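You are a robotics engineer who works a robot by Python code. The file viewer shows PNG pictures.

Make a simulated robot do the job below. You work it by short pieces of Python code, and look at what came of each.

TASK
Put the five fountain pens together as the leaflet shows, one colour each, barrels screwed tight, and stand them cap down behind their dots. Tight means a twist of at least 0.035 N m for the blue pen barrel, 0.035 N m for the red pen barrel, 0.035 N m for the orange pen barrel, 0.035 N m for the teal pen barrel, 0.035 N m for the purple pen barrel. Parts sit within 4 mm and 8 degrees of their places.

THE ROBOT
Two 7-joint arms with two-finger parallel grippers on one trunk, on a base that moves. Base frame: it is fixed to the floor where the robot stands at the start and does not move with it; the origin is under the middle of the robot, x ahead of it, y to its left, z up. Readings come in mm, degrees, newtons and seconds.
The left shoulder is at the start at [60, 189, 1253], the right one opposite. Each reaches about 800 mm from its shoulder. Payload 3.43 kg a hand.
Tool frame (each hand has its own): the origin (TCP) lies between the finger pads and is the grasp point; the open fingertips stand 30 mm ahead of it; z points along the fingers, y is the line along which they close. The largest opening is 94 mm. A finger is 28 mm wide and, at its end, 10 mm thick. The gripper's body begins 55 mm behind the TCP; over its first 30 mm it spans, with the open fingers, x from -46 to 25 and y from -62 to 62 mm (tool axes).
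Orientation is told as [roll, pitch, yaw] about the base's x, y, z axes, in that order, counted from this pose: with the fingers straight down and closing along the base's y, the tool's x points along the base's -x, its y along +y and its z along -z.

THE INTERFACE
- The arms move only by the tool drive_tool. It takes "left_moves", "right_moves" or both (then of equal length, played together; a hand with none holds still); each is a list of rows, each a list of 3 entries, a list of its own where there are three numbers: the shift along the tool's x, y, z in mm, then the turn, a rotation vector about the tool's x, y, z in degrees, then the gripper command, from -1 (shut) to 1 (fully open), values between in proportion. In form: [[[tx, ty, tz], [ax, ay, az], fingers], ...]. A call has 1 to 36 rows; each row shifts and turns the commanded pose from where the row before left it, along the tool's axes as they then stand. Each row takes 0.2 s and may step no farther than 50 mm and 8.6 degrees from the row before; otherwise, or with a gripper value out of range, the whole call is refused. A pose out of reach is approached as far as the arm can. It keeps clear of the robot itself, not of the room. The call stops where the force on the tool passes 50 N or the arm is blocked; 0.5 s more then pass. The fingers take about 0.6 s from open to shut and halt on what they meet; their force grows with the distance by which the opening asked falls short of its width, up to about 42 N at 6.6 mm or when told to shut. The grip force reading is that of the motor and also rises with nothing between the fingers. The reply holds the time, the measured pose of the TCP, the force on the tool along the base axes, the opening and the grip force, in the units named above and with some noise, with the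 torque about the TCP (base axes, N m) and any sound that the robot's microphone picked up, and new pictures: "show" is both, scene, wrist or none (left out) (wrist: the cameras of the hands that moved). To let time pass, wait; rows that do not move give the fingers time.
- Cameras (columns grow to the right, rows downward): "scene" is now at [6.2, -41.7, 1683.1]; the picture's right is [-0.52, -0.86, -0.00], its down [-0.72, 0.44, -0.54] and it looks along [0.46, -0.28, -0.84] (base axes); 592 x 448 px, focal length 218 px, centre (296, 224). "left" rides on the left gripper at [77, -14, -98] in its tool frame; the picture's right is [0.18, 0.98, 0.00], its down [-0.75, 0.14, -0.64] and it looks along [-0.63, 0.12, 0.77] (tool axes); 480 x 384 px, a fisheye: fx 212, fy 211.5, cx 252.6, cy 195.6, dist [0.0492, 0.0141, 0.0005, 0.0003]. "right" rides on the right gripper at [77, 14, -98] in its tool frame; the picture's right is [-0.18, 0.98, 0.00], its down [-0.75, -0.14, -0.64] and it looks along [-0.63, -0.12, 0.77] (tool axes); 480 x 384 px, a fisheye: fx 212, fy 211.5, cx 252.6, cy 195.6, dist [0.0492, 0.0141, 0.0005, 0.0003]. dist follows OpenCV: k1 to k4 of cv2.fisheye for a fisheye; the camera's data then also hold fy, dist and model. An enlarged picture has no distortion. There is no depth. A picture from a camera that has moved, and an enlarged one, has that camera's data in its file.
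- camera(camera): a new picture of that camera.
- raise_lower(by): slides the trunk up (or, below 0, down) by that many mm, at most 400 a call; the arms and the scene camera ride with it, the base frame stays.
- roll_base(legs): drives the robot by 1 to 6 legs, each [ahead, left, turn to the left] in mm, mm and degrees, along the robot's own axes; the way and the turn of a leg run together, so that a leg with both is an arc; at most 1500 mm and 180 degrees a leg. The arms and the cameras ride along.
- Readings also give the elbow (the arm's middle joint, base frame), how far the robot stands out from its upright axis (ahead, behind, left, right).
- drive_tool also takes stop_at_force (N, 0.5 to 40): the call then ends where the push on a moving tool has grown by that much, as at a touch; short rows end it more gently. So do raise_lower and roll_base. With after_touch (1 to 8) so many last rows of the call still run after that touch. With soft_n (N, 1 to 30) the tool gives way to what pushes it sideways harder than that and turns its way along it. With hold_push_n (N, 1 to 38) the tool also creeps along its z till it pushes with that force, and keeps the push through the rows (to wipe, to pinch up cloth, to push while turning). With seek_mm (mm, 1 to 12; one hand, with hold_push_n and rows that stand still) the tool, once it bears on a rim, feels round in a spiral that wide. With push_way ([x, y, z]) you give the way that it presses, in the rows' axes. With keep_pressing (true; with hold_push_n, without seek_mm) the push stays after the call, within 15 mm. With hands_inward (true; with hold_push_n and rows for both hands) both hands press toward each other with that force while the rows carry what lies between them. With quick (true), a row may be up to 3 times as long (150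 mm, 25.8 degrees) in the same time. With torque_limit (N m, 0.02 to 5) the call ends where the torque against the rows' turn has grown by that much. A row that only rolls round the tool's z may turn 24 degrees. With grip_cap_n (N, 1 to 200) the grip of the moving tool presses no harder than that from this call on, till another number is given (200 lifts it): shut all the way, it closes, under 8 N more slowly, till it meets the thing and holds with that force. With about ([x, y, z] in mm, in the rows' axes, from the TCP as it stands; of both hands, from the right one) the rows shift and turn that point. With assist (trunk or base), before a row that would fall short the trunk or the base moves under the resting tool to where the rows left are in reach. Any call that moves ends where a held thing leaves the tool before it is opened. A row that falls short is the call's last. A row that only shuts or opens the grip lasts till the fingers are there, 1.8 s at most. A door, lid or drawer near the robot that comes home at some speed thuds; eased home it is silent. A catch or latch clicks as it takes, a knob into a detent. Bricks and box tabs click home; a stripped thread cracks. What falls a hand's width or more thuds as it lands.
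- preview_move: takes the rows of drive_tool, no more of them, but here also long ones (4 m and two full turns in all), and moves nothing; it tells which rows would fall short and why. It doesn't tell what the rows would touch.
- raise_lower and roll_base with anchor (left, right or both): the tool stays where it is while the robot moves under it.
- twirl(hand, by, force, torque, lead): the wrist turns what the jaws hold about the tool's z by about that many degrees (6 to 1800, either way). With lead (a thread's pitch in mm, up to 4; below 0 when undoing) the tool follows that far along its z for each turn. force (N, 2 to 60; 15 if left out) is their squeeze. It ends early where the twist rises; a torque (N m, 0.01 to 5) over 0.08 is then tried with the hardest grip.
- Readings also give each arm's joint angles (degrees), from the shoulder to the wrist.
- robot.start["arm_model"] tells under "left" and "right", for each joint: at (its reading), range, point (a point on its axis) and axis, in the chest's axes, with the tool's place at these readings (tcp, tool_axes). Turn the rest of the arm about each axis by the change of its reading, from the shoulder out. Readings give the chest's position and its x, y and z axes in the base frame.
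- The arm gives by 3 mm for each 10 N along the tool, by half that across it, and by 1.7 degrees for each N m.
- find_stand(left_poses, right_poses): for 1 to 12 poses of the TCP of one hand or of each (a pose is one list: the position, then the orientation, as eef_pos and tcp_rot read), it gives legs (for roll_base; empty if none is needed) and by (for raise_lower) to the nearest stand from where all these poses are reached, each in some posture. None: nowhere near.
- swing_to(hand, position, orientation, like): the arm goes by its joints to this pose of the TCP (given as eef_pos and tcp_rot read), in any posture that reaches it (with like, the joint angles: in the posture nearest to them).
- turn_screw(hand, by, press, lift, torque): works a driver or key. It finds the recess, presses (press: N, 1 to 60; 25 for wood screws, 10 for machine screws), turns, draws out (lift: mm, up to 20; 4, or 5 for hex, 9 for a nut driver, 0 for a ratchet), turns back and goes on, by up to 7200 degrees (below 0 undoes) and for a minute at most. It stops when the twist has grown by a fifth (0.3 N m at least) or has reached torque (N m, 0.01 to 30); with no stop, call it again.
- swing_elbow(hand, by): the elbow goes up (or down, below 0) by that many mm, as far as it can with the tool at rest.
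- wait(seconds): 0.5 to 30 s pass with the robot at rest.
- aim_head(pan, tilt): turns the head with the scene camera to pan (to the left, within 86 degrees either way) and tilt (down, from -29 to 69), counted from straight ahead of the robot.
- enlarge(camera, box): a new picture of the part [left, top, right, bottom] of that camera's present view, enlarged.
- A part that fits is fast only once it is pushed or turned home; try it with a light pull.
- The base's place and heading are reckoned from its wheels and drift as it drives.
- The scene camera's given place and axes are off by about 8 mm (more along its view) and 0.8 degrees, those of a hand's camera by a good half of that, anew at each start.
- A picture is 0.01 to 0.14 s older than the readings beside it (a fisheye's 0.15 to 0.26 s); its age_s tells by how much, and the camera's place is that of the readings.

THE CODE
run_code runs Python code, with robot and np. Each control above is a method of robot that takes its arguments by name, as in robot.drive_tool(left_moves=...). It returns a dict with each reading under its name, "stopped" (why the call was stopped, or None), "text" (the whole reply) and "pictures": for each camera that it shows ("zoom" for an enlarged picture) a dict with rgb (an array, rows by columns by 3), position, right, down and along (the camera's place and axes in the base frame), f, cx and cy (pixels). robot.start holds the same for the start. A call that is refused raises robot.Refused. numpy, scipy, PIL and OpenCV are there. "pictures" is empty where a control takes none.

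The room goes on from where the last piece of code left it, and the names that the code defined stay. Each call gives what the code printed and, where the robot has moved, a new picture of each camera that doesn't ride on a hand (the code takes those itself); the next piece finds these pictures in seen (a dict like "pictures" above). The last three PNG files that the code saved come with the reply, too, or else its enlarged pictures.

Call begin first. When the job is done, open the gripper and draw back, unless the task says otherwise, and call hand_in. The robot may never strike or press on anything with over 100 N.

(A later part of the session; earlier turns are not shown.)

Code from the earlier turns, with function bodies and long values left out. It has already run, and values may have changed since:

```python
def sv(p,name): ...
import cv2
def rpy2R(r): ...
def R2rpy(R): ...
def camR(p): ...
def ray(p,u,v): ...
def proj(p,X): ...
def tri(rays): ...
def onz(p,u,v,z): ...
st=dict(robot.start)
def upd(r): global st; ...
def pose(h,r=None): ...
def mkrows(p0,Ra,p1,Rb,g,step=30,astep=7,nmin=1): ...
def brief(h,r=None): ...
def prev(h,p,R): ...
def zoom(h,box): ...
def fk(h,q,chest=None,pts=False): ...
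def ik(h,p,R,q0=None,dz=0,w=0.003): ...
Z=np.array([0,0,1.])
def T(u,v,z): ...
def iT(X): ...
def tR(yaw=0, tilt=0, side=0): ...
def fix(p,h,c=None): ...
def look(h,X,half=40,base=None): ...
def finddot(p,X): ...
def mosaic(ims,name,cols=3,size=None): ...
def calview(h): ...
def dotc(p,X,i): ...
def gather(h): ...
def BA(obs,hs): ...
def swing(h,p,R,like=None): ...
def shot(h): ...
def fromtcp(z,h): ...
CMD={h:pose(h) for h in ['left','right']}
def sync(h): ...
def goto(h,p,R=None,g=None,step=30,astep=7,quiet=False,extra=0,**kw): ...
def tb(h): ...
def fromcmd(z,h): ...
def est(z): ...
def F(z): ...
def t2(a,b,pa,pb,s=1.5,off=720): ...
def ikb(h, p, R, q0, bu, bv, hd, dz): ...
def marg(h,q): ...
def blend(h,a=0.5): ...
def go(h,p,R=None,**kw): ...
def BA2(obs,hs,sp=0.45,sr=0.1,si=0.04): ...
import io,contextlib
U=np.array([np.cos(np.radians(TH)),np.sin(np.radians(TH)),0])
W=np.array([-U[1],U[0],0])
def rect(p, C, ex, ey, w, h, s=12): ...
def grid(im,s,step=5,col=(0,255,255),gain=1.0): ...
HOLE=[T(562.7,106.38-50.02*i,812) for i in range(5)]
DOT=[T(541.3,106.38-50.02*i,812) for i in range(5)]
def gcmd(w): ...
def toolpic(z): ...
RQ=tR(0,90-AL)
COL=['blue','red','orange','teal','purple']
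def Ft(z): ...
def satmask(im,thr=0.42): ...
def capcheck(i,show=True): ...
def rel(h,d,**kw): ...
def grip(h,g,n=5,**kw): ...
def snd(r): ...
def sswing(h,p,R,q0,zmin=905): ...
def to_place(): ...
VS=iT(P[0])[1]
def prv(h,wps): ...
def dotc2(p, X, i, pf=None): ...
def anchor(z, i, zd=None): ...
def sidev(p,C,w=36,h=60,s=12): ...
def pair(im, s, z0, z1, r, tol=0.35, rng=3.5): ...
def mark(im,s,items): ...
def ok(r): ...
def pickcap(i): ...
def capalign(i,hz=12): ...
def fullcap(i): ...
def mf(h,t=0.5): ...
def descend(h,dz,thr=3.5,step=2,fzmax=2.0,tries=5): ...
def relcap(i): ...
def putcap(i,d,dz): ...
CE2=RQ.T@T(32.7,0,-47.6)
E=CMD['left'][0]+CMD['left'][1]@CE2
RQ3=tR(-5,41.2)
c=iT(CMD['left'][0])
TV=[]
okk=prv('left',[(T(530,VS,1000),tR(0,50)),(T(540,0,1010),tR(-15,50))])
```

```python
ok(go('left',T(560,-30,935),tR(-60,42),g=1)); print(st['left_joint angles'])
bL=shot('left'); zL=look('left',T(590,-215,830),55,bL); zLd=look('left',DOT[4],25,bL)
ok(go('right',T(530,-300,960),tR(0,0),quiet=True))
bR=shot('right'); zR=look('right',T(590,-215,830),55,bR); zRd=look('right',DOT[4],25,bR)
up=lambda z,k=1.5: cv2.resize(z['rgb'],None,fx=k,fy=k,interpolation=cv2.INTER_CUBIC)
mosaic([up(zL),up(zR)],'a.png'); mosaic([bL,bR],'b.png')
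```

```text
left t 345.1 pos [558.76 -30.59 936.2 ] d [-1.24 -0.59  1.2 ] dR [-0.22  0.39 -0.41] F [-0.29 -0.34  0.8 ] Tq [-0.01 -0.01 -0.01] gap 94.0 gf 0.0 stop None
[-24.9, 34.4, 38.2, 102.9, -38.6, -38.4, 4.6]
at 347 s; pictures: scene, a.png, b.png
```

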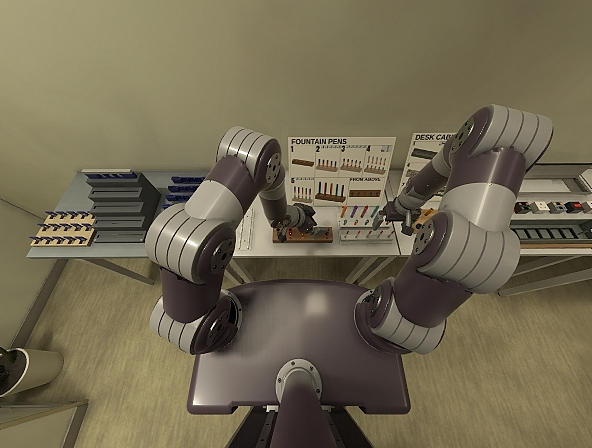

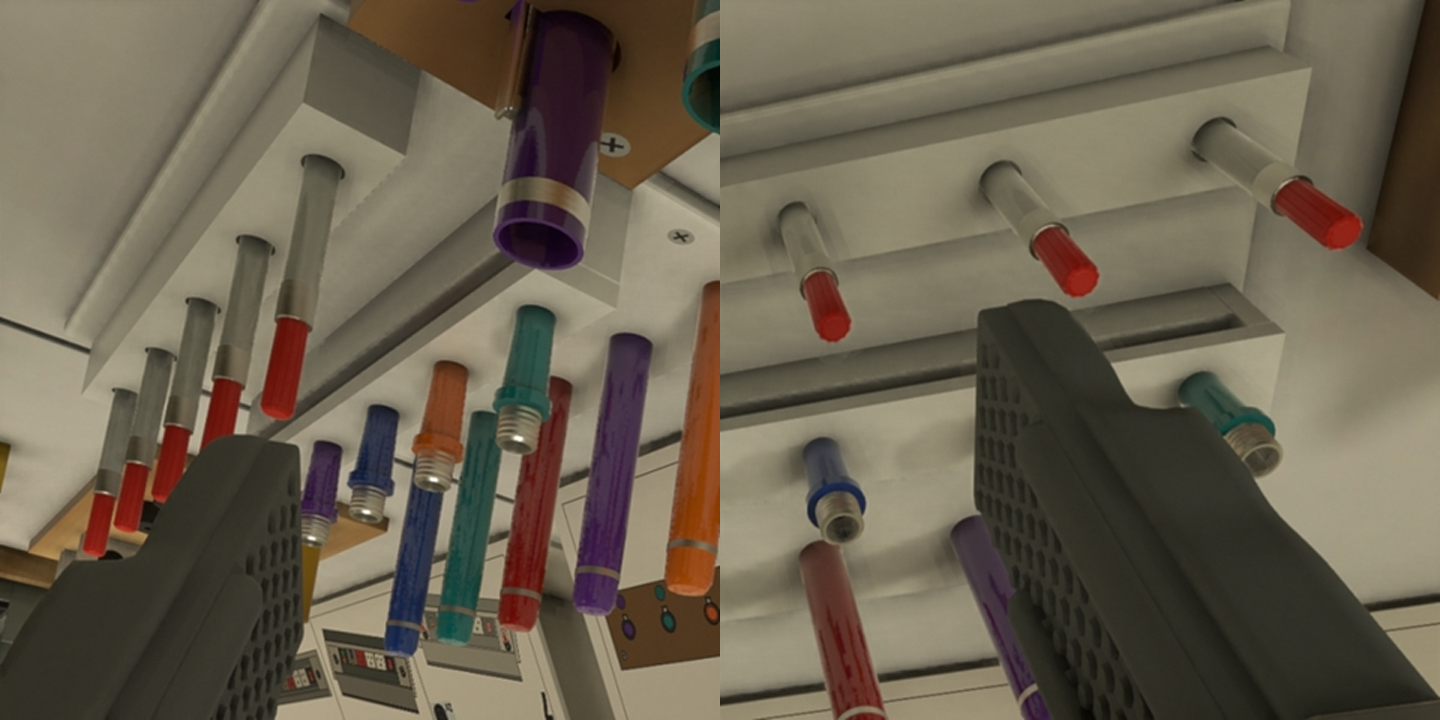

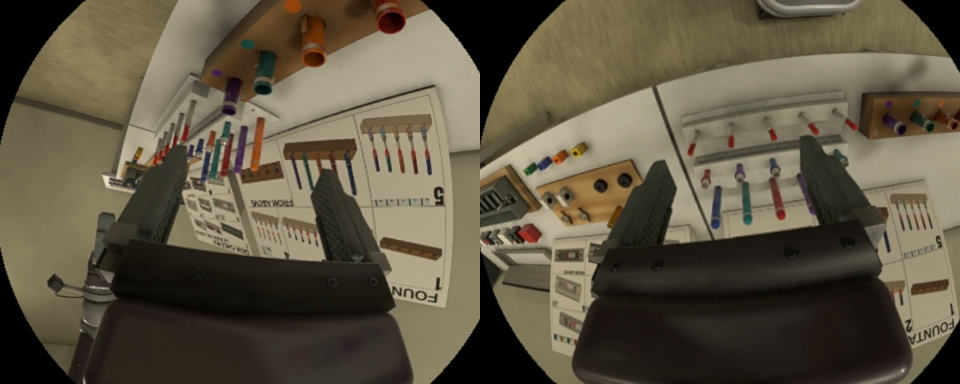

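```python
pL=anchor(zL,4,zLd); pR=anchor(zR,4,zRd); print(pL.get('shift'),pR.get('shift'))
def t3(a,b,pa,pb,s=1.5,off=720):
    X,e=tri([ray(pa,(a[0]+.5)/s-.5,(a[1]+.5)/s-.5),ray(pb,(b[0]-off+.5)/s-.5,(b[1]+.5)/s-.5)]); return iT(X),e
for n,a,b in [('conv0 top',(278,408),(1343,231)),('conv0 hole',(323,168),(1215,137)),('conv2 hole',(203,306),(797,216)),('conv1 hole',(256,245),(1001,179)),('teal sec top',(516,442),(1263,457)),('blue sec top',(367,514),(843,528)),('corner',(303,105),(1311,68)),('sec corner',(616,307),(1284,332)),('purple barrel foot',(631,342),(968,530))]:
    print(n,t3(a,b,pL,pR))
ims=[]
for C,w in [(T(545,-172,825),24),(T(591,-172,825),24),(T(636,-217,825),24)]:
    im,ex=sidev(pL,C,w,110,9); ims.append(grid(im,9,5,gain=1.3))
mosaic(ims,'a.png')
```

```text
[-0.59 -0.54  0.72] [-0.57 -0.39 -0.58]
conv0 top (array([ 547.75, -171.44,  860.6 ]), [0.01, 0.01])
conv0 hole (array([ 547.45, -171.53,  805.91]), [0.22, 0.22])
conv2 hole (array([ 546.98, -261.32,  805.83]), [0.53, 0.53])
conv1 hole (array([ 547.45, -216.46,  805.72]), [0.22, 0.22])
teal sec top (array([ 602.26, -170.95,  848.64]), [0.07, 0.07])
blue sec top (array([ 603.03, -261.48,  848.4 ]), [0.1, 0.1])
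corner (array([ 536.91, -154.07,  806.03]), [0.05, 0.05])
sec corner (array([ 602.83, -149.2 ,  814.08]), [9.08, 9.08])
purple barrel foot (array([ 657.72, -217.65,  784.49]), [0.64, 0.64])
at 347 s; pictures: a.png
```

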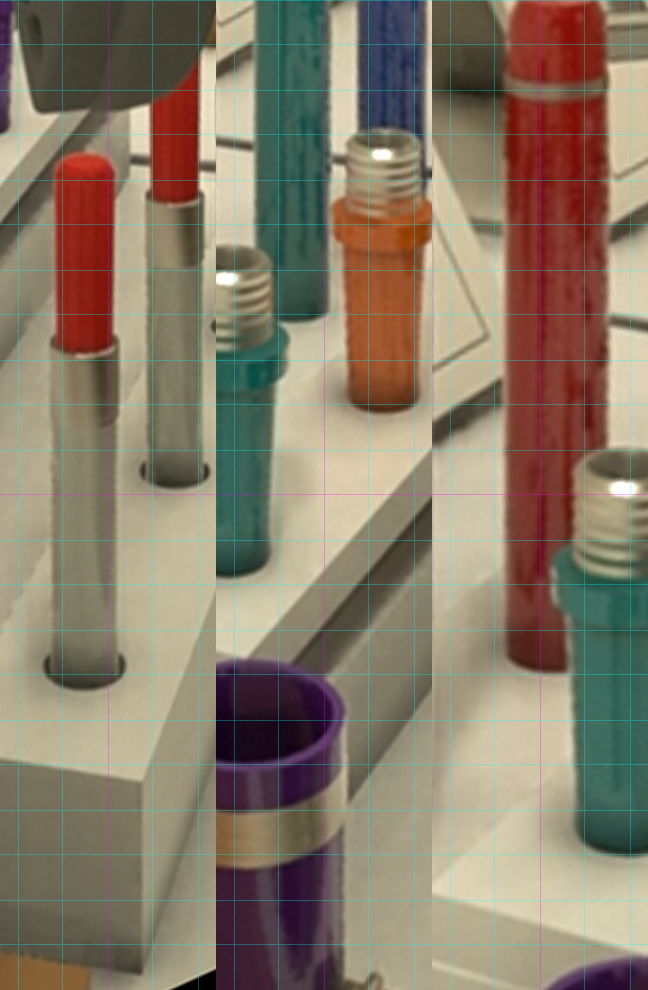

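```python
ims=[]
for C,w,h,half in [(T(547.5,-171.4,835),24,70,28),(T(602.4,-171.2,835),24,70,25),(T(657.5,-171.4,830),24,110,32)]:
    z=look('left',C,half,bL); p=anchor(z,4,zLd)
    s=12 if h==70 else 840/h
    im,ex=sidev(p,C,w,h,s); ims.append(grid(im,s,5,gain=1.3))
mosaic(ims,'a.png')
```

```text
at 347 s; pictures: a.png
```

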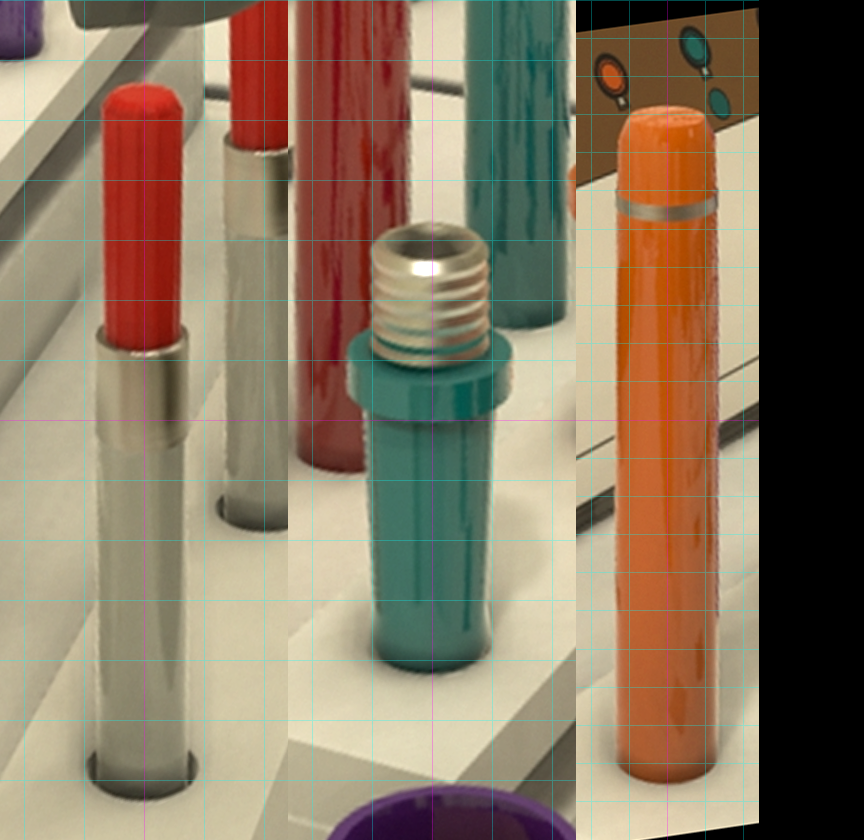

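```python
RV0=tR(0,0)
SECV={c:-171.2-45.05*k for k,c in enumerate(['teal','orange','blue','purple','red'])}
BARV={c:-171.4-45.05*k for k,c in enumerate(['orange','purple','red','teal','blue'])}
def obsL(i,z=930):
    h=iT(HOLE[i]); ok(go('left',T(h[0]-55,h[1]+150,z),tR(-70,42),g=1,quiet=True)); print('obs',st['left_joint angles'])
prv('left',[(T(507,56,930),tR(-70,42)),(T(507,256,930),tR(-70,42)),(T(507,256,990),tR(-70,42)),(T(507,56,990),tR(-70,42))])
obsL(4)
ok(go('right',T(602.5,SECV['purple'],940),RV0,g=gcmd(24),quiet=True))
ok(go('right',T(602.5,SECV['purple'],888),RV0))
def owntop(h,C,half=30,w=40,hh=40,s=12):
    b=shot(h); tc=b['tcp']; z=look(h,C,half,b); p=Ft(z)
    C0=np.array([tc[0],tc[1],C[2]])
    return b,z,p,C0,rect(p,C0,-W,U,w,hh,s)
b,z,p,C0,im=owntop('right',T(602.5,SECV['purple'],849.4))
print(iT(C0)); mosaic([z['rgb'][::-1,::-1],grid(im,12,2,gain=1.5)],'a.png')
```

```text
15 every row is in reach
obs [-7.9, 31.0, 43.9, 111.7, -55.7, -45.6, -8.4]
right t 350.4 pos [ 602.62 -305.04  887.6 ] d [ 0.12  1.31 -0.4 ] dR [0.2  0.1  0.09] F [ 0.38 -1.14 -0.4 ] Tq [0.   0.02 0.  ] gap 23.5 gf 0.0 stop None
[ 602.67 -304.9   849.4 ]
at 351 s; pictures: scene, a.png
```

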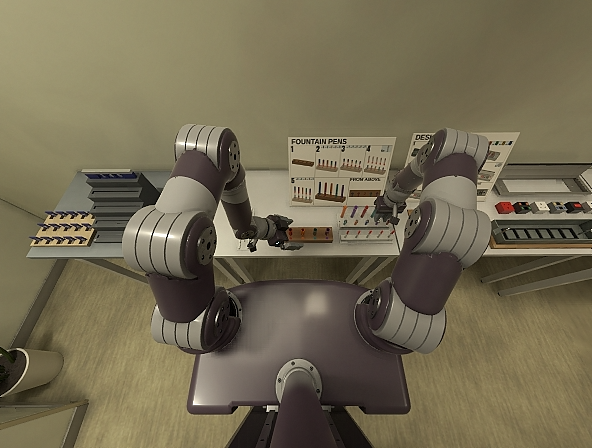

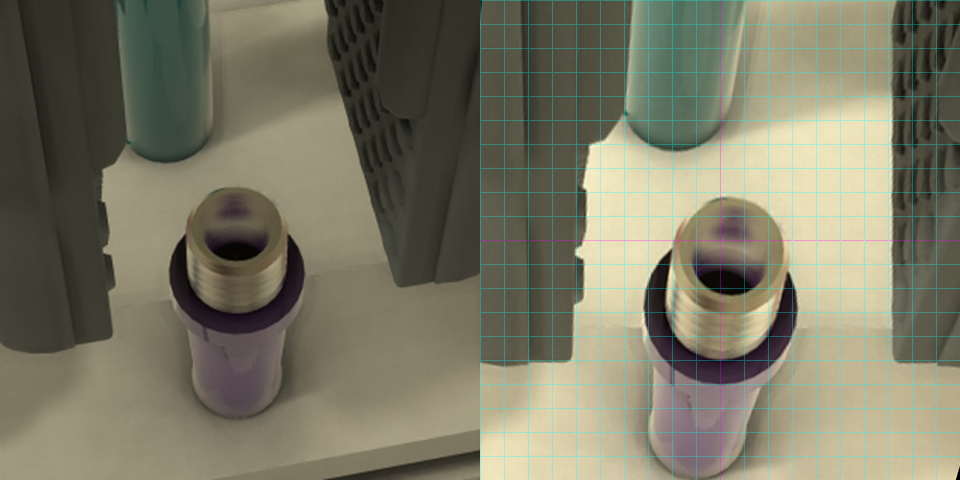

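```python
ok(goto('right',T(602.0,-305.9,872.0),RV0,step=4,stop_at_force=3))
grip('right',-1,5,grip_cap_n=22)
b=shot('right'); z=look('right',T(602,-306,842),30,b)
bl=shot('left'); zl=look('left',T(602,-306,842),20,bl)
mosaic([z['rgb'][::-1,::-1],zl['rgb'][::-1,::-1]],'a.png')
```

```text
right t 352.2 pos [ 601.73 -305.75  872.5 ] d [-0.27  0.15  0.5 ] dR [0.2  0.   0.09] F [-0.67  0.04 -0.8 ] Tq [ 0.03  0.03 -0.01] gap 23.5 gf 0.1 stop None
right t 353.9 pos [ 601.79 -306.15  872.4 ] d [-0.21 -0.25  0.4 ] dR [-0.4  -0.4   0.19] F [ 0.08 -0.78  0.23] Tq [-0.13 -0.02  0.01] gap 8.5 gf 23.1 stop None
at 355 s; pictures: scene, a.png
```

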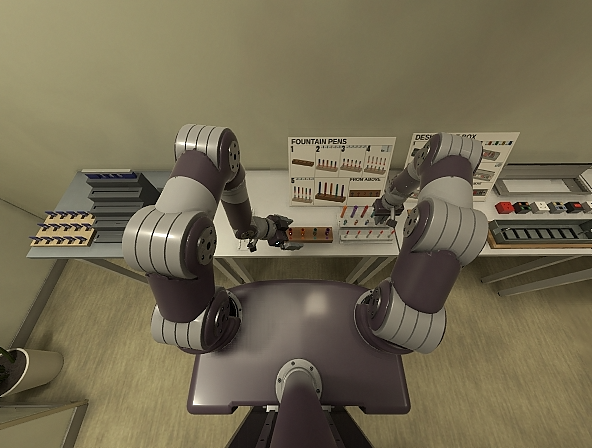

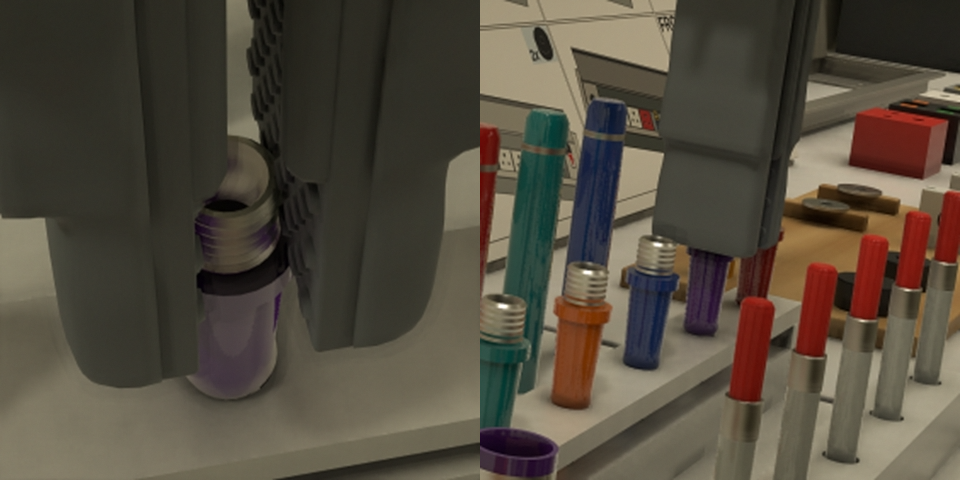

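```python
r=rel('right',(0,-0.3,10),step=2,stop_at_force=6); snd(r); print(mf('right'),iT(st['right_ft_torque']))
if not r['bad']:
    r=rel('right',(0,0,25),step=4,stop_at_force=6); snd(r)
if not r['bad']:
    r=rel('right',(0,0,45),step=15)
b=shot('right'); tc=b['tcp']; z=look('right',tc-50*Z,30,b)
bl=shot('left'); zl=look('left',tc-50*Z,20,bl)
mosaic([z['rgb'][::-1,::-1],zl['rgb'][::-1,::-1]],'a.png')
```

```text
right t 356.5 pos [ 603.07 -306.58  882.1 ] d [ 1.07 -0.38  0.1 ] dR [-0.1  -0.3   0.19] F [0.2 0.3 0.6] Tq [ 0.01 -0.01 -0.01] gap 8.5 gf 21.7 stop None
[ 0.38 -0.04 -0.24] [0.   0.02 0.01]
right t 358.9 pos [ 603.12 -305.69  908.  ] d [1.12 0.51 1.  ] dR [-0.1  -0.3   0.19] F [ 0.08 -0.18 -0.7 ] Tq [0.01 0.02 0.01] gap 8.5 gf 21.5 stop None
right t 360.0 pos [ 602.22 -305.64  952.9 ] d [0.22 0.56 0.9 ] dR [-0.2  -0.4   0.09] F [ 0.36 -0.83 -0.5 ] Tq [0.01 0.03 0.  ] gap 8.5 gf 21.6 stop None
at 361 s; pictures: scene, a.png
```

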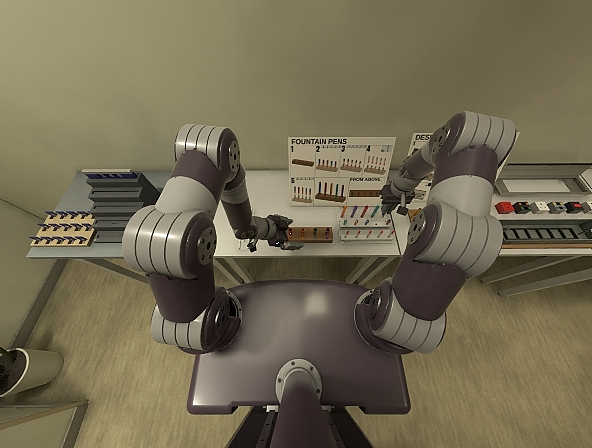

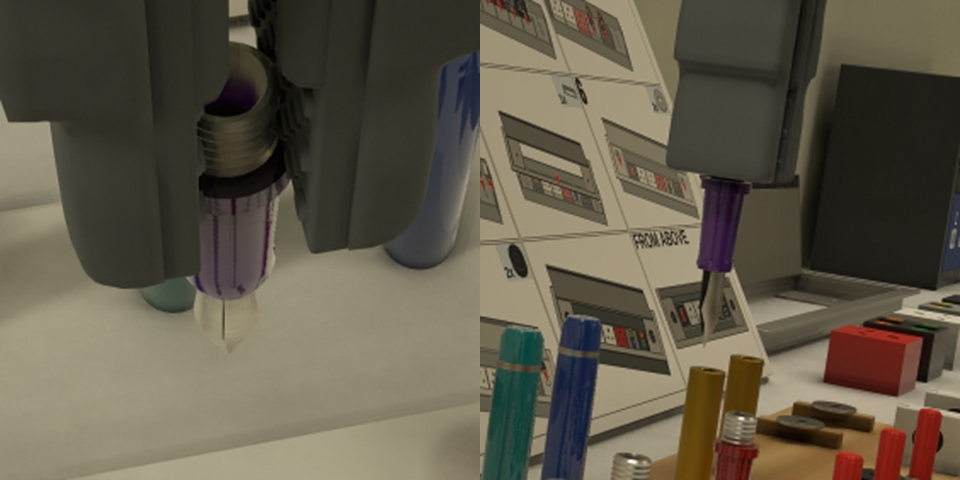

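```python
def two(i,zc,items,h=70,s=12,halfR=32,halfL=28,name='a.png',w=32,gain=1.5):
    # items: (label,z0,z1,r,rngR,rngL) heights in the base frame
    C=HOLE[i]+(zc-812)*Z
    br=shot('right'); bl=robot.camera(camera='left')['pictures']['left']; bl['h']='left'
    out=[];A=[];B={}
    for hh,b,half in (('right',br,halfR),('left',bl,halfL)):
        z=look(hh,C,half,b); 
        j=i
        with contextlib.redirect_stdout(io.StringIO()):
            for j in sorted(range(5),key=lambda k:abs(k-i)):
                zd=look(hh,DOT[j],22,b); p=anchor(z,j,zd)
                if 'shift' in p: break
        im,ex=sidev(p,C,w,h,s); it=[]
        for (lab,z0,z1,r,rR,rL) in items:
            rg=rR if hh=='right' else rL
            if rg:
                c,rr=pair(im,s,z0-zc,z1-zc,r,0.3,rg); it.append((z0-zc,z1-zc,c,rr)); B.setdefault(lab,{})[hh]=(c,rr)
        A.append(iT(ex)[:2]); out.append(mark(grid(im,s,5,gain=gain),s,it))
    mosaic(out,name); res={}
    for lab in B:
        if len(B[lab])==2:
            res[lab]=np.linalg.solve(A,[B[lab]['right'][0],B[lab]['left'][0]])
        print(lab,{k:np.round(v,2) for k,v in B[lab].items()},res.get(lab))
    res['A']=np.array(A); res['B']=B
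    return res
ok(rel('right',(0,0,13),quiet=True))
ok(go('right',HOLE[4]+(965-812)*Z,RV0,quiet=True))
ok(go('right',HOLE[4]+(932-812)*Z,RV0))
m=two(4,868,[('cap',836,841,7.45,2,2),('sec',880,890,5.1,2.5,2.5)],h=80,s=11)
```

```text
right t 365.0 pos [563.19 -94.48 930.1 ] d [ 0.49 -0.78 -1.9 ] dR [-0.3  -0.1  -0.31] F [ 0.49 -0.12  0.5 ] Tq [-0.01 -0.02  0.02] gap 8.5 gf 21.7 stop None
cap {'right': array([0.82, 7.3 ]), 'left': array([-0.08,  7.15])} [ 0.49 -0.93]
sec {'right': array([-0.4,  5.3]), 'left': array([-0.48,  4.8 ])} [0.37 0.34]
at 365 s; pictures: scene, a.png
```

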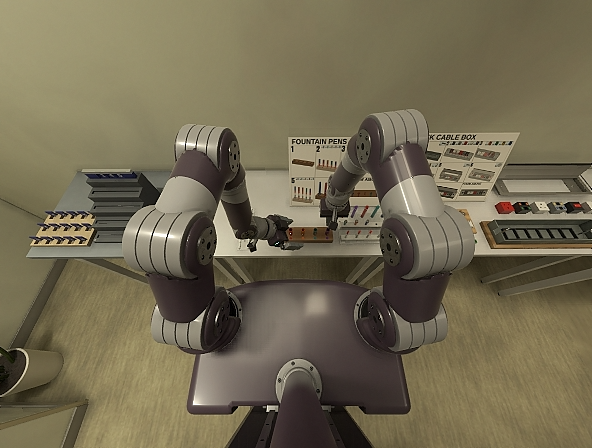

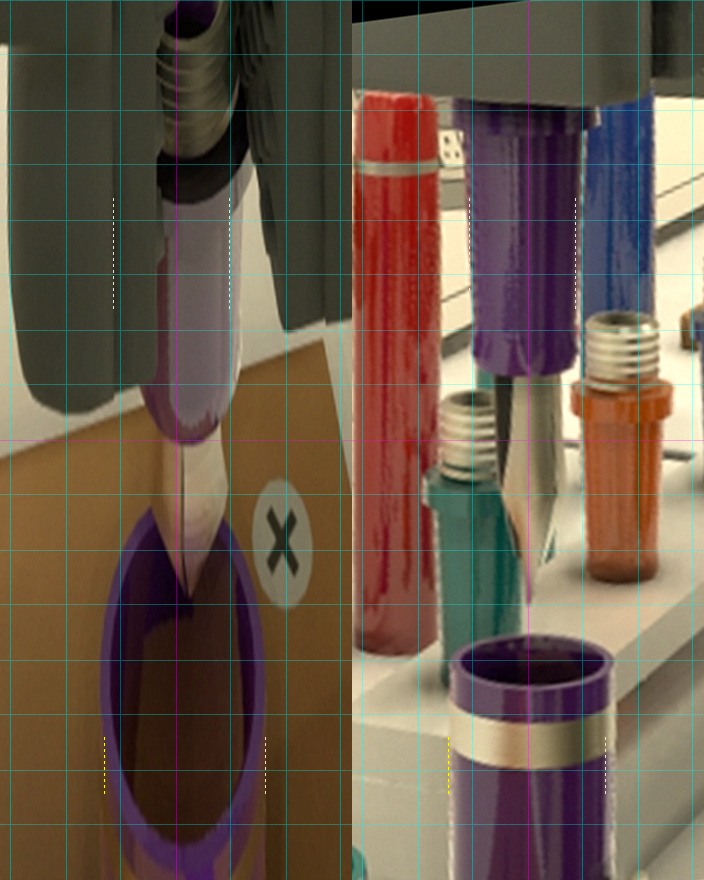

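```python
print(m['A'])
d=np.linalg.solve(m['A'],[0.6,-0.65]); print(d)
ok(rel('right',(-d[0]*0.7,-d[1]*0.7,-4),step=2,stop_at_force=3))
print(descend('right',50,thr=3.5,step=2))
tb('right'); print(st['text'][-400:])
m=two(4,845,[],h=50,s=14)
```

```text
[[-0.18 -0.98]
 [-0.92 -0.4 ]]
[ 1.06 -0.81]
right t 366.4 pos [562.57 -93.55 927.  ] d [ 0.47 -0.19 -0.43] dR [-0.21 -0.07 -0.22] F [-0.93  0.14  0.1 ] Tq [ 0.02  0.01 -0.01] gap 8.5 gf 21.6 stop None
  >> heard: snap
  desc [561.66 -93.73 882.2 ] F [-0.19 -0.12  0.43] stopped
  desc [561.53 -93.68 882.3 ] F [0.   0.33 0.18] stopped
  desc [561.68 -93.51 882.3 ] F [-0.16  0.03  0.43] stopped
  desc [562.12 -93.53 882.3 ] F [-0.26 -0.17  0.17] stopped
  desc [561.99 -93.48 882.3 ] F [ 0.74 -0.33  0.12] stopped
False
right t 378.8 pos [563.38 -93.42 881.9 ] d [ 0.92  0.19 -0.4 ] dR [-0.1 -0.1 -0. ] F [-0.04  0.85 -0.1 ] Tq [0.03 0.   0.02] gap 8.5 gf 21.3 stop None
.6, 11.9]
right_elbow: [384.9, -287.9, 1344.8]
right joints allow a turn about the tool's z of: [160.0, -180.0]
trunk travel left (down, up): [-783.0, 207.0]
robot x, y, heading: [151.6, -31.5, -23.6]
stands out: [458.0, 259.0, 266.0, 265.0]
chest position: [153.0, -32.1, 1210.2]
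chest axes: [[0.9158, -0.4017, -0.0017], [0.4017, 0.9158, -0.0001], [0.0016, -0.0006, 1.0]]
head pan, tilt: [0.1, 62.0]
at 379 s; pictures: scene, a.png
```

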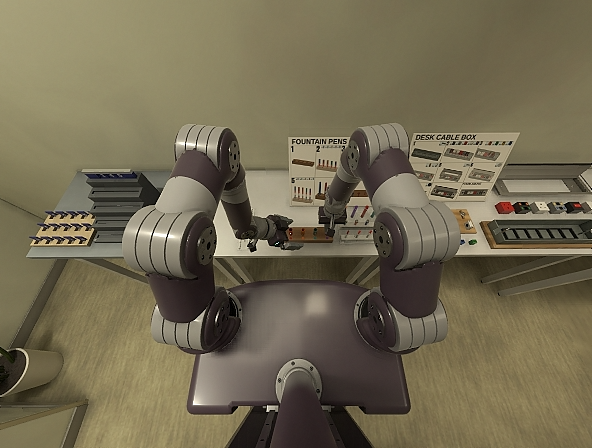

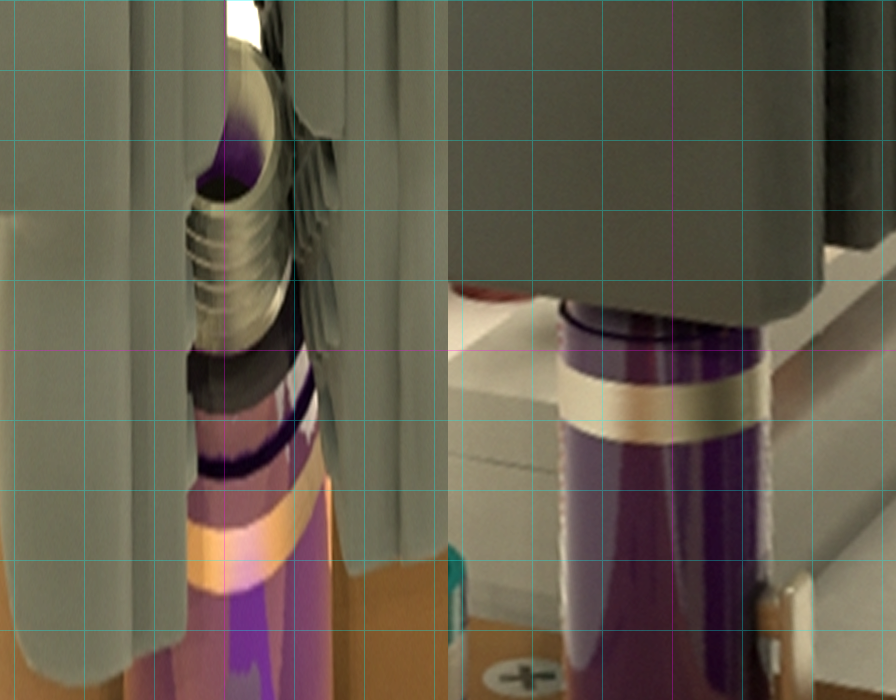

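```python
def lview(i,zc,h=50,s=12,w=32,half=25,hh='left'):
    C=HOLE[i]+(zc-812)*Z; b=shot(hh); z=look(hh,C,half,b)
    with contextlib.redirect_stdout(io.StringIO()):
        for j in sorted(range(5),key=lambda k:abs(k-i)):
            zd=look(hh,DOT[j],22,b); p=anchor(z,j,zd)
            if 'shift' in p: break
    im,ex=sidev(p,C,w,h,s); return grid(im,s,5,gain=1.5)
a=lview(4,845)
r=rel('right',(0,0,5),step=1.5,stop_at_force=4); snd(r); print(mf('right'))
b_=lview(4,845)
r=rel('right',(0,0,-8),step=1,stop_at_force=6); snd(r); print(mf('right'))
grip('right',gcmd(24),5)
ok(rel('right',(0,0,25),step=8))
c_=lview(4,845)
mosaic([a,b_,c_],'a.png')
```

```text
right t 381.0 pos [564.09 -91.26 887.7 ] d [1.62 2.35 0.4 ] dR [-0.1  0.  -0. ] F [-0.05 -0.13 -0.2 ] Tq [ 0.   -0.03  0.  ] gap 8.5 gf 21.7 stop None
[-0.08  0.25 -0.12]
!! ["stopped in row 8 (right hand): the force on the tool changed by as much as was asked; the commanded pose now lies on the row's line, as far along as the tool got"]
right t 384.5 pos [562.79 -92.04 882.5 ] d [0. 0. 0.] dR [0. 0. 0.] F [-0.45  0.02  0.8 ] Tq [-0.03 -0.01 -0.01] gap 8.5 gf 21.9 stop stopped in row 8 (right hand): the force on the tool changed by as much as was asked; the commanded pose now lies on the row's line, as far along as the tool got
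[-0.2  -0.32  0.71]
right t 386.3 pos [562.54 -93.24 881.7 ] d [-0.25 -1.2  -0.8 ] dR [0. 0. 0.] F [-0.27 -0.1   0.04] Tq [-0.02 -0.04  0.01] gap 23.8 gf 0.1 stop None
right t 387.5 pos [562.5  -92.39 906.6 ] d [-0.29 -0.34 -0.9 ] dR [0. 0. 0.] F [0.02 0.45 0.3 ] Tq [ 0.01 -0.01  0.  ] gap 23.8 gf 0.0 stop None
at 388 s; pictures: scene, a.png
```

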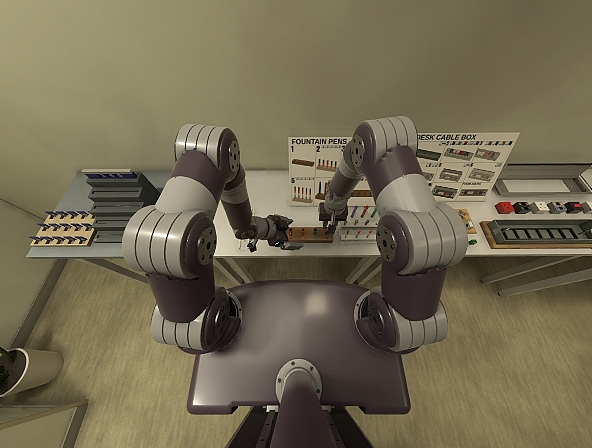

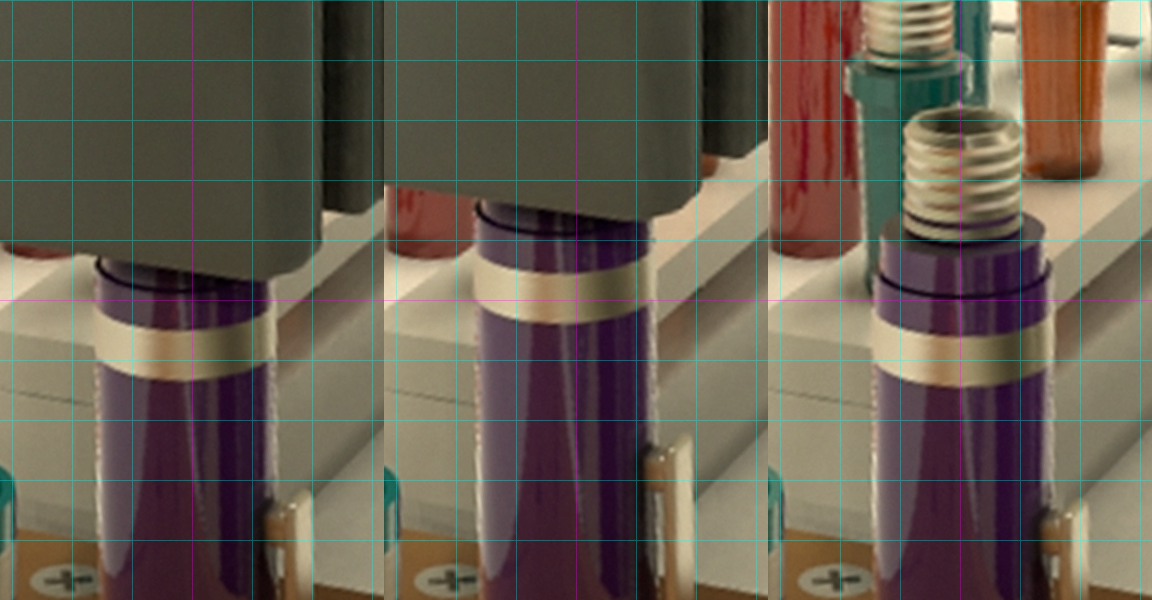

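```python
TPL=cv2.cvtColor(im,cv2.COLOR_RGB2GRAY)[252-62:252+62,248-62:248+62].copy()   # thread top of the purple section, centre at (248.5,252)
def findthread(im):
    g=cv2.cvtColor(im,cv2.COLOR_RGB2GRAY); yy,xx=np.mgrid[:124,:124]; mk=(((xx-62)**2+(yy-62)**2)<60**2).astype(np.uint8)
    r=cv2.matchTemplate(g.astype(np.float32),TPL.astype(np.float32),cv2.TM_CCOEFF_NORMED,mask=mk.astype(np.float32)); r=np.nan_to_num(r,nan=-1,posinf=-1,neginf=-1)
    H=im.shape[0]; r2=np.full_like(r,-1); c=H//2-62; r2[c-45:c+45,c-45:c+45]=r[c-45:c+45,c-45:c+45]
    _,sc,_,loc=cv2.minMaxLoc(r2); return np.array([-(loc[1]+62-(H/2-.5))/12,-(loc[0]+62.5-(H/2-.5))/12]),sc
print(findthread(im))
def picksec(i):
    v=SECV[COL[i]]+0.3
    c=CMD['right'][0]; ok(go('right',[c[0],c[1],945],RV0,quiet=True,g=gcmd(24)))
    obsL(i)
    ok(go('right',T(602.1,v,945),RV0,quiet=True)); ok(go('right',T(602.1,v,888),RV0,quiet=True))
    b,z,p,C0,im=owntop('right',T(602.1,v,849.4)); d,sc=findthread(im); print('thread',iT(C0)[:2]+d,d,round(sc,2))
    assert sc>0.6 and abs(d).max()<3
    tgt=0.5*(iT(C0)[:2]+d)+0.5*(iT(CMD['right'][0])[:2]+d)
    ok(goto('right',T(tgt[0],tgt[1],872.0),RV0,step=4,stop_at_force=3,quiet=True))
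    grip('right',-1,5,grip_cap_n=22); assert 7.8<st['right_finger_gap']<10
    ok(rel('right',(0,0,10),step=2,stop_at_force=7,quiet=True)); ok(rel('right',(0,0,20),step=4,stop_at_force=7,quiet=True))
    ok(rel('right',(0,0,63),step=20,quiet=True))
    ok(go('right',HOLE[i]+(965-812)*Z,RV0,quiet=True))
    ok(go('right',HOLE[i]+(931-812)*Z,RV0))
    return two(i,866,[],h=66,s=13,w=26)
m=picksec(3); print(m['A'])
```

```text
(array([-1.04, -0.75]), 1.0)
obs [4.2, 31.6, 42.5, 112.8, -66.6, -44.6, -9.9]
thread [ 602.33 -171.83] [-0.38 -0.08] 0.89
right t 395.7 pos [ 602.66 -171.88  871.  ] d [ 0.38 -0.41 -1.  ] dR [ 0.2  -0.3   0.29] F [-0.02 -0.13  0.2 ] Tq [-0.02 -0.01  0.  ] gap 8.7 gf 29.3 stop None
right t 402.0 pos [564.48 -44.57 929.7 ] d [ 1.78 -0.89 -1.3 ] dR [ 0.2   0.4  -0.31] F [0.41 0.07 0.8 ] Tq [ 0.    0.04 -0.02] gap 8.7 gf 29.8 stop None
[[-0.2  -0.98]
 [-0.92 -0.39]]
at 402 s; pictures: scene, a.png
```

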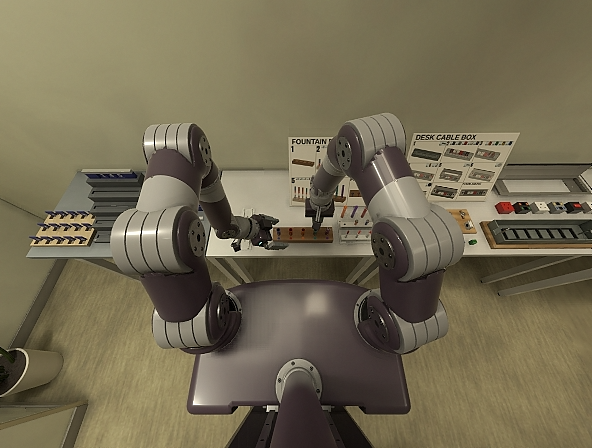

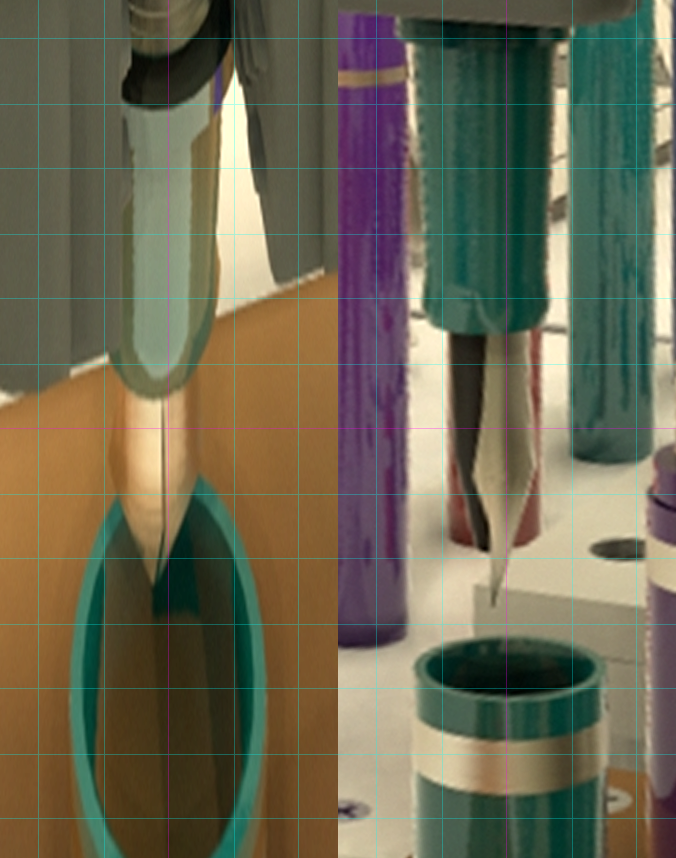

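```python
def quietly(f,*a,**k):
    with contextlib.redirect_stdout(io.StringIO()): return f(*a,**k)
def corr(m,a,b,dz,w=0.5):
    d=np.linalg.solve(m['A'],[a,b]); e=iT(pose('right')[0]-CMD['right'][0])[:2]
    c=-(d-w*e); print('offset',d,'reading error',e,'correct',c)
    return ok(rel('right',(c[0],c[1],-dz),step=2,stop_at_force=3,quiet=True))
def putsec(i,m,a,b):
    corr(m,a,b,4)
    assert descend('right',CMD['right'][0][2]-887,thr=3.5,step=2.5)
    r=quietly(rel,'right',(0,0,-10),step=1,stop_at_force=8); snd(r); print('pressed to',iT(pose('right')[0]),r['bad'])
    assert r['bad']
    a=lview(i,845,h=40)
    r=rel('right',(0,0,4),step=1.5,stop_at_force=4,quiet=True); snd(r)
    b_=lview(i,845,h=40)
    r=quietly(rel,'right',(0,0,-8),step=1,stop_at_force=6); snd(r); print('down',iT(pose('right')[0]))
    quietly(grip,'right',gcmd(24),5)
    ok(rel('right',(0,0,25),step=8,quiet=True))
    c_=lview(i,845,h=40)
    mosaic([a,b_,c_],'b.png')
putsec(3,m,-0.7,-1.95)
m=picksec(2); print(m['A'])
```

```text
offset [1.99 0.31] reading error [ 1.43 -0.54] correct [-1.27 -0.58]
  desc [561.76 -42.81 885.2 ] F [-0.13  0.35  0.1 ] 
  >> heard: snap
pressed to [561.04 -44.42 882.  ] True
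down [563.16 -43.29 880.3 ]
obs [15.3, 33.4, 39.9, 112.9, -78.1, -43.2, -9.4]
thread [ 602.72 -215.77] [-0.62 -0.5 ] 0.98
right t 425.2 pos [ 601.14 -216.99  872.7 ] d [-1.13 -0.97  0.7 ] dR [-0.2  -0.2   0.19] F [ 0.04 -0.09 -0.16] Tq [ 0.   -0.01  0.  ] gap 8.8 gf 24.8 stop None
right t 432.2 pos [561.96   6.09 931.3 ] d [-0.74 -0.25  0.3 ] dR [-0.1  -0.1   0.19] F [-1.18  0.47 -0.4 ] Tq [-0.   -0.02 -0.03] gap 8.8 gf 24.5 stop None
[[-0.17 -0.99]
 [-0.92 -0.39]]
at 433 s; pictures: scene, b.png, a.png
```

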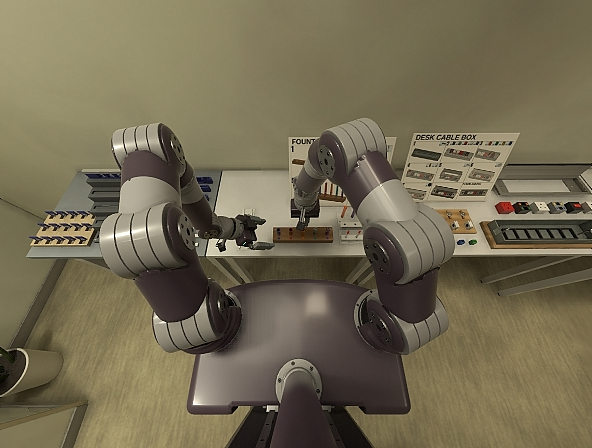

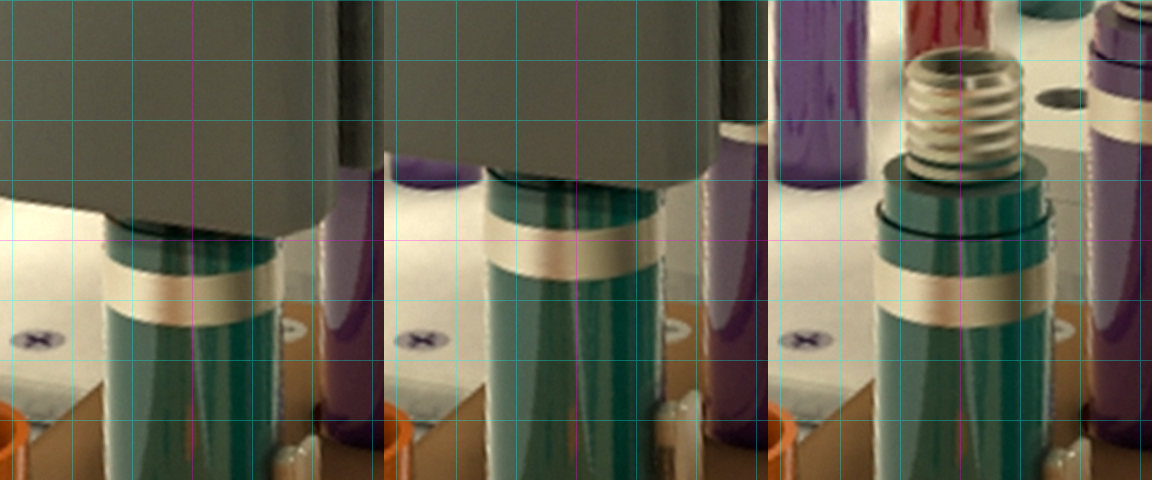

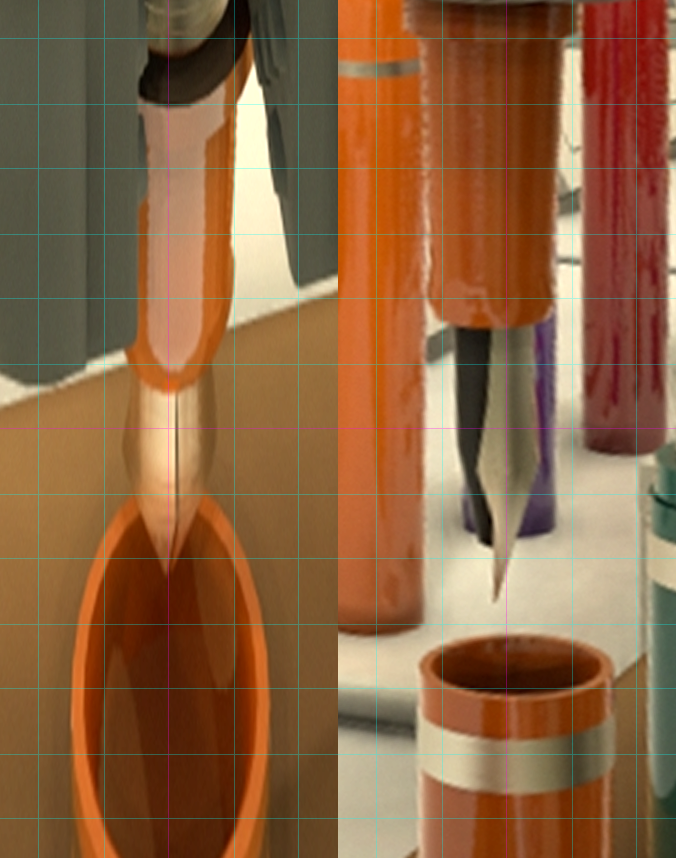

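```python
putsec(2,m,0.1,-1.8)
m=picksec(1); print(m['A'])
```

```text
offset [ 2.16 -0.48] reading error [-0.52 -0.17] correct [-2.42  0.39]
  desc [559.25   7.32 885.7 ] F [-0.31  0.31 -0.13] 
  >> heard: snap
pressed to [560.37   5.73 882.2 ] True
down [559.12   6.61 883.4 ]
obs [25.2, 36.2, 35.9, 111.9, -90.2, -42.0, -6.2]
thread [ 601.67 -352.54] [0.38 1.33] 0.89
right t 457.6 pos [ 602.62 -350.9   870.8 ] d [ 0.69  0.67 -1.2 ] dR [0.2  0.2  0.09] F [ 0.12 -0.    0.01] Tq [ 0.04 -0.02  0.01] gap 8.3 gf 23.7 stop None
right t 466.2 pos [562.92  56.52 929.9 ] d [ 0.22  0.16 -1.1 ] dR [0.1  0.1  0.19] F [-0.97 -0.53 -1.  ] Tq [0.   0.   0.02] gap 8.3 gf 23.8 stop None
[[-0.19 -0.98]
 [-0.92 -0.39]]
at 467 s; pictures: scene, b.png, a.png
```

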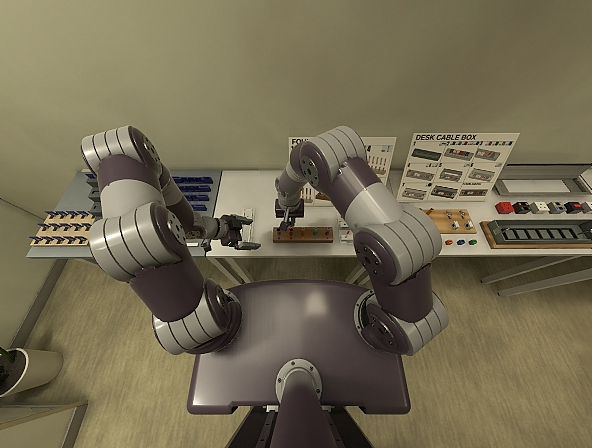

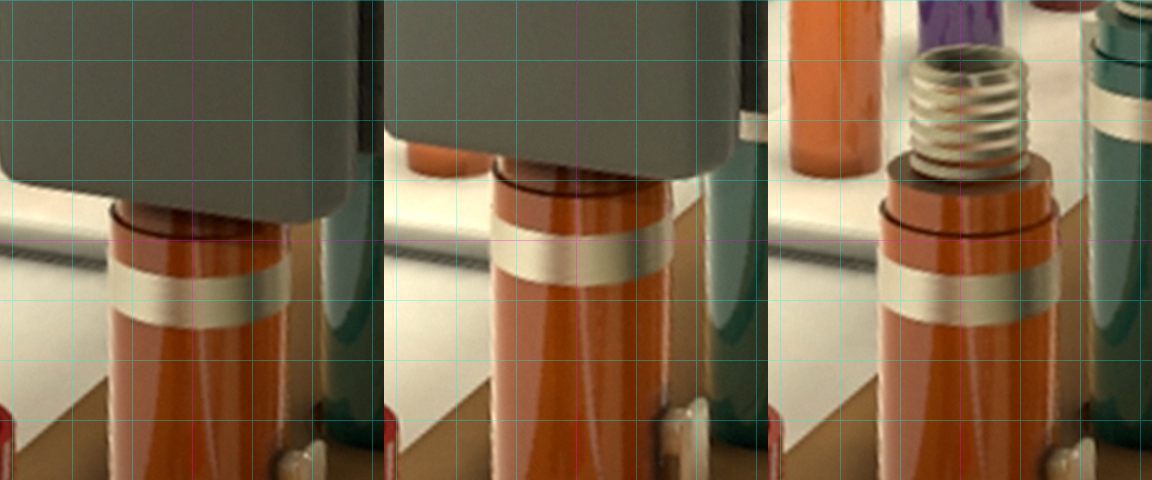

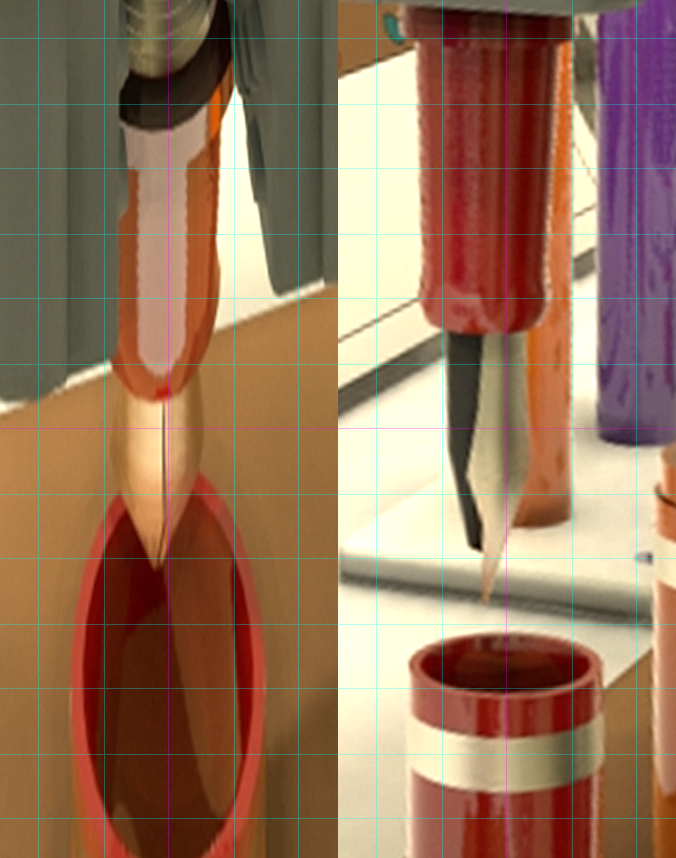

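```python
putsec(1,m,-0.6,-1.6)
m=picksec(0); print(m['A'])
```

```text
offset [1.61 0.3 ] reading error [0.25 0.15] correct [-1.49 -0.22]
  desc [561.39  56.29 886.8 ] F [0.23 0.09 0.36] 
  >> heard: snap
pressed to [560.66  56.19 881.5 ] True
down [561.01  57.65 882.7 ]
obs [34.0, 39.9, 30.7, 109.5, -103.3, -42.1, -0.5]
thread [ 601.46 -262.19] [ 0.96 -0.58] 0.99
right t 491.6 pos [ 602.28 -262.69  873.7 ] d [ 0.29 -0.7   1.7 ] dR [ 0.2  -0.2   0.09] F [0.55 1.23 1.1 ] Tq [ 0.12 -0.12  0.02] gap 8.5 gf 23.1 stop None
right t 500.3 pos [564.29 105.49 930.7 ] d [ 1.59 -0.89 -0.3 ] dR [0.   0.   0.09] F [-1.16  0.15 -0.2 ] Tq [ 0.02 -0.   -0.02] gap 8.5 gf 23.0 stop None
[[-0.17 -0.98]
 [-0.92 -0.39]]
at 501 s; pictures: scene, b.png, a.png
```

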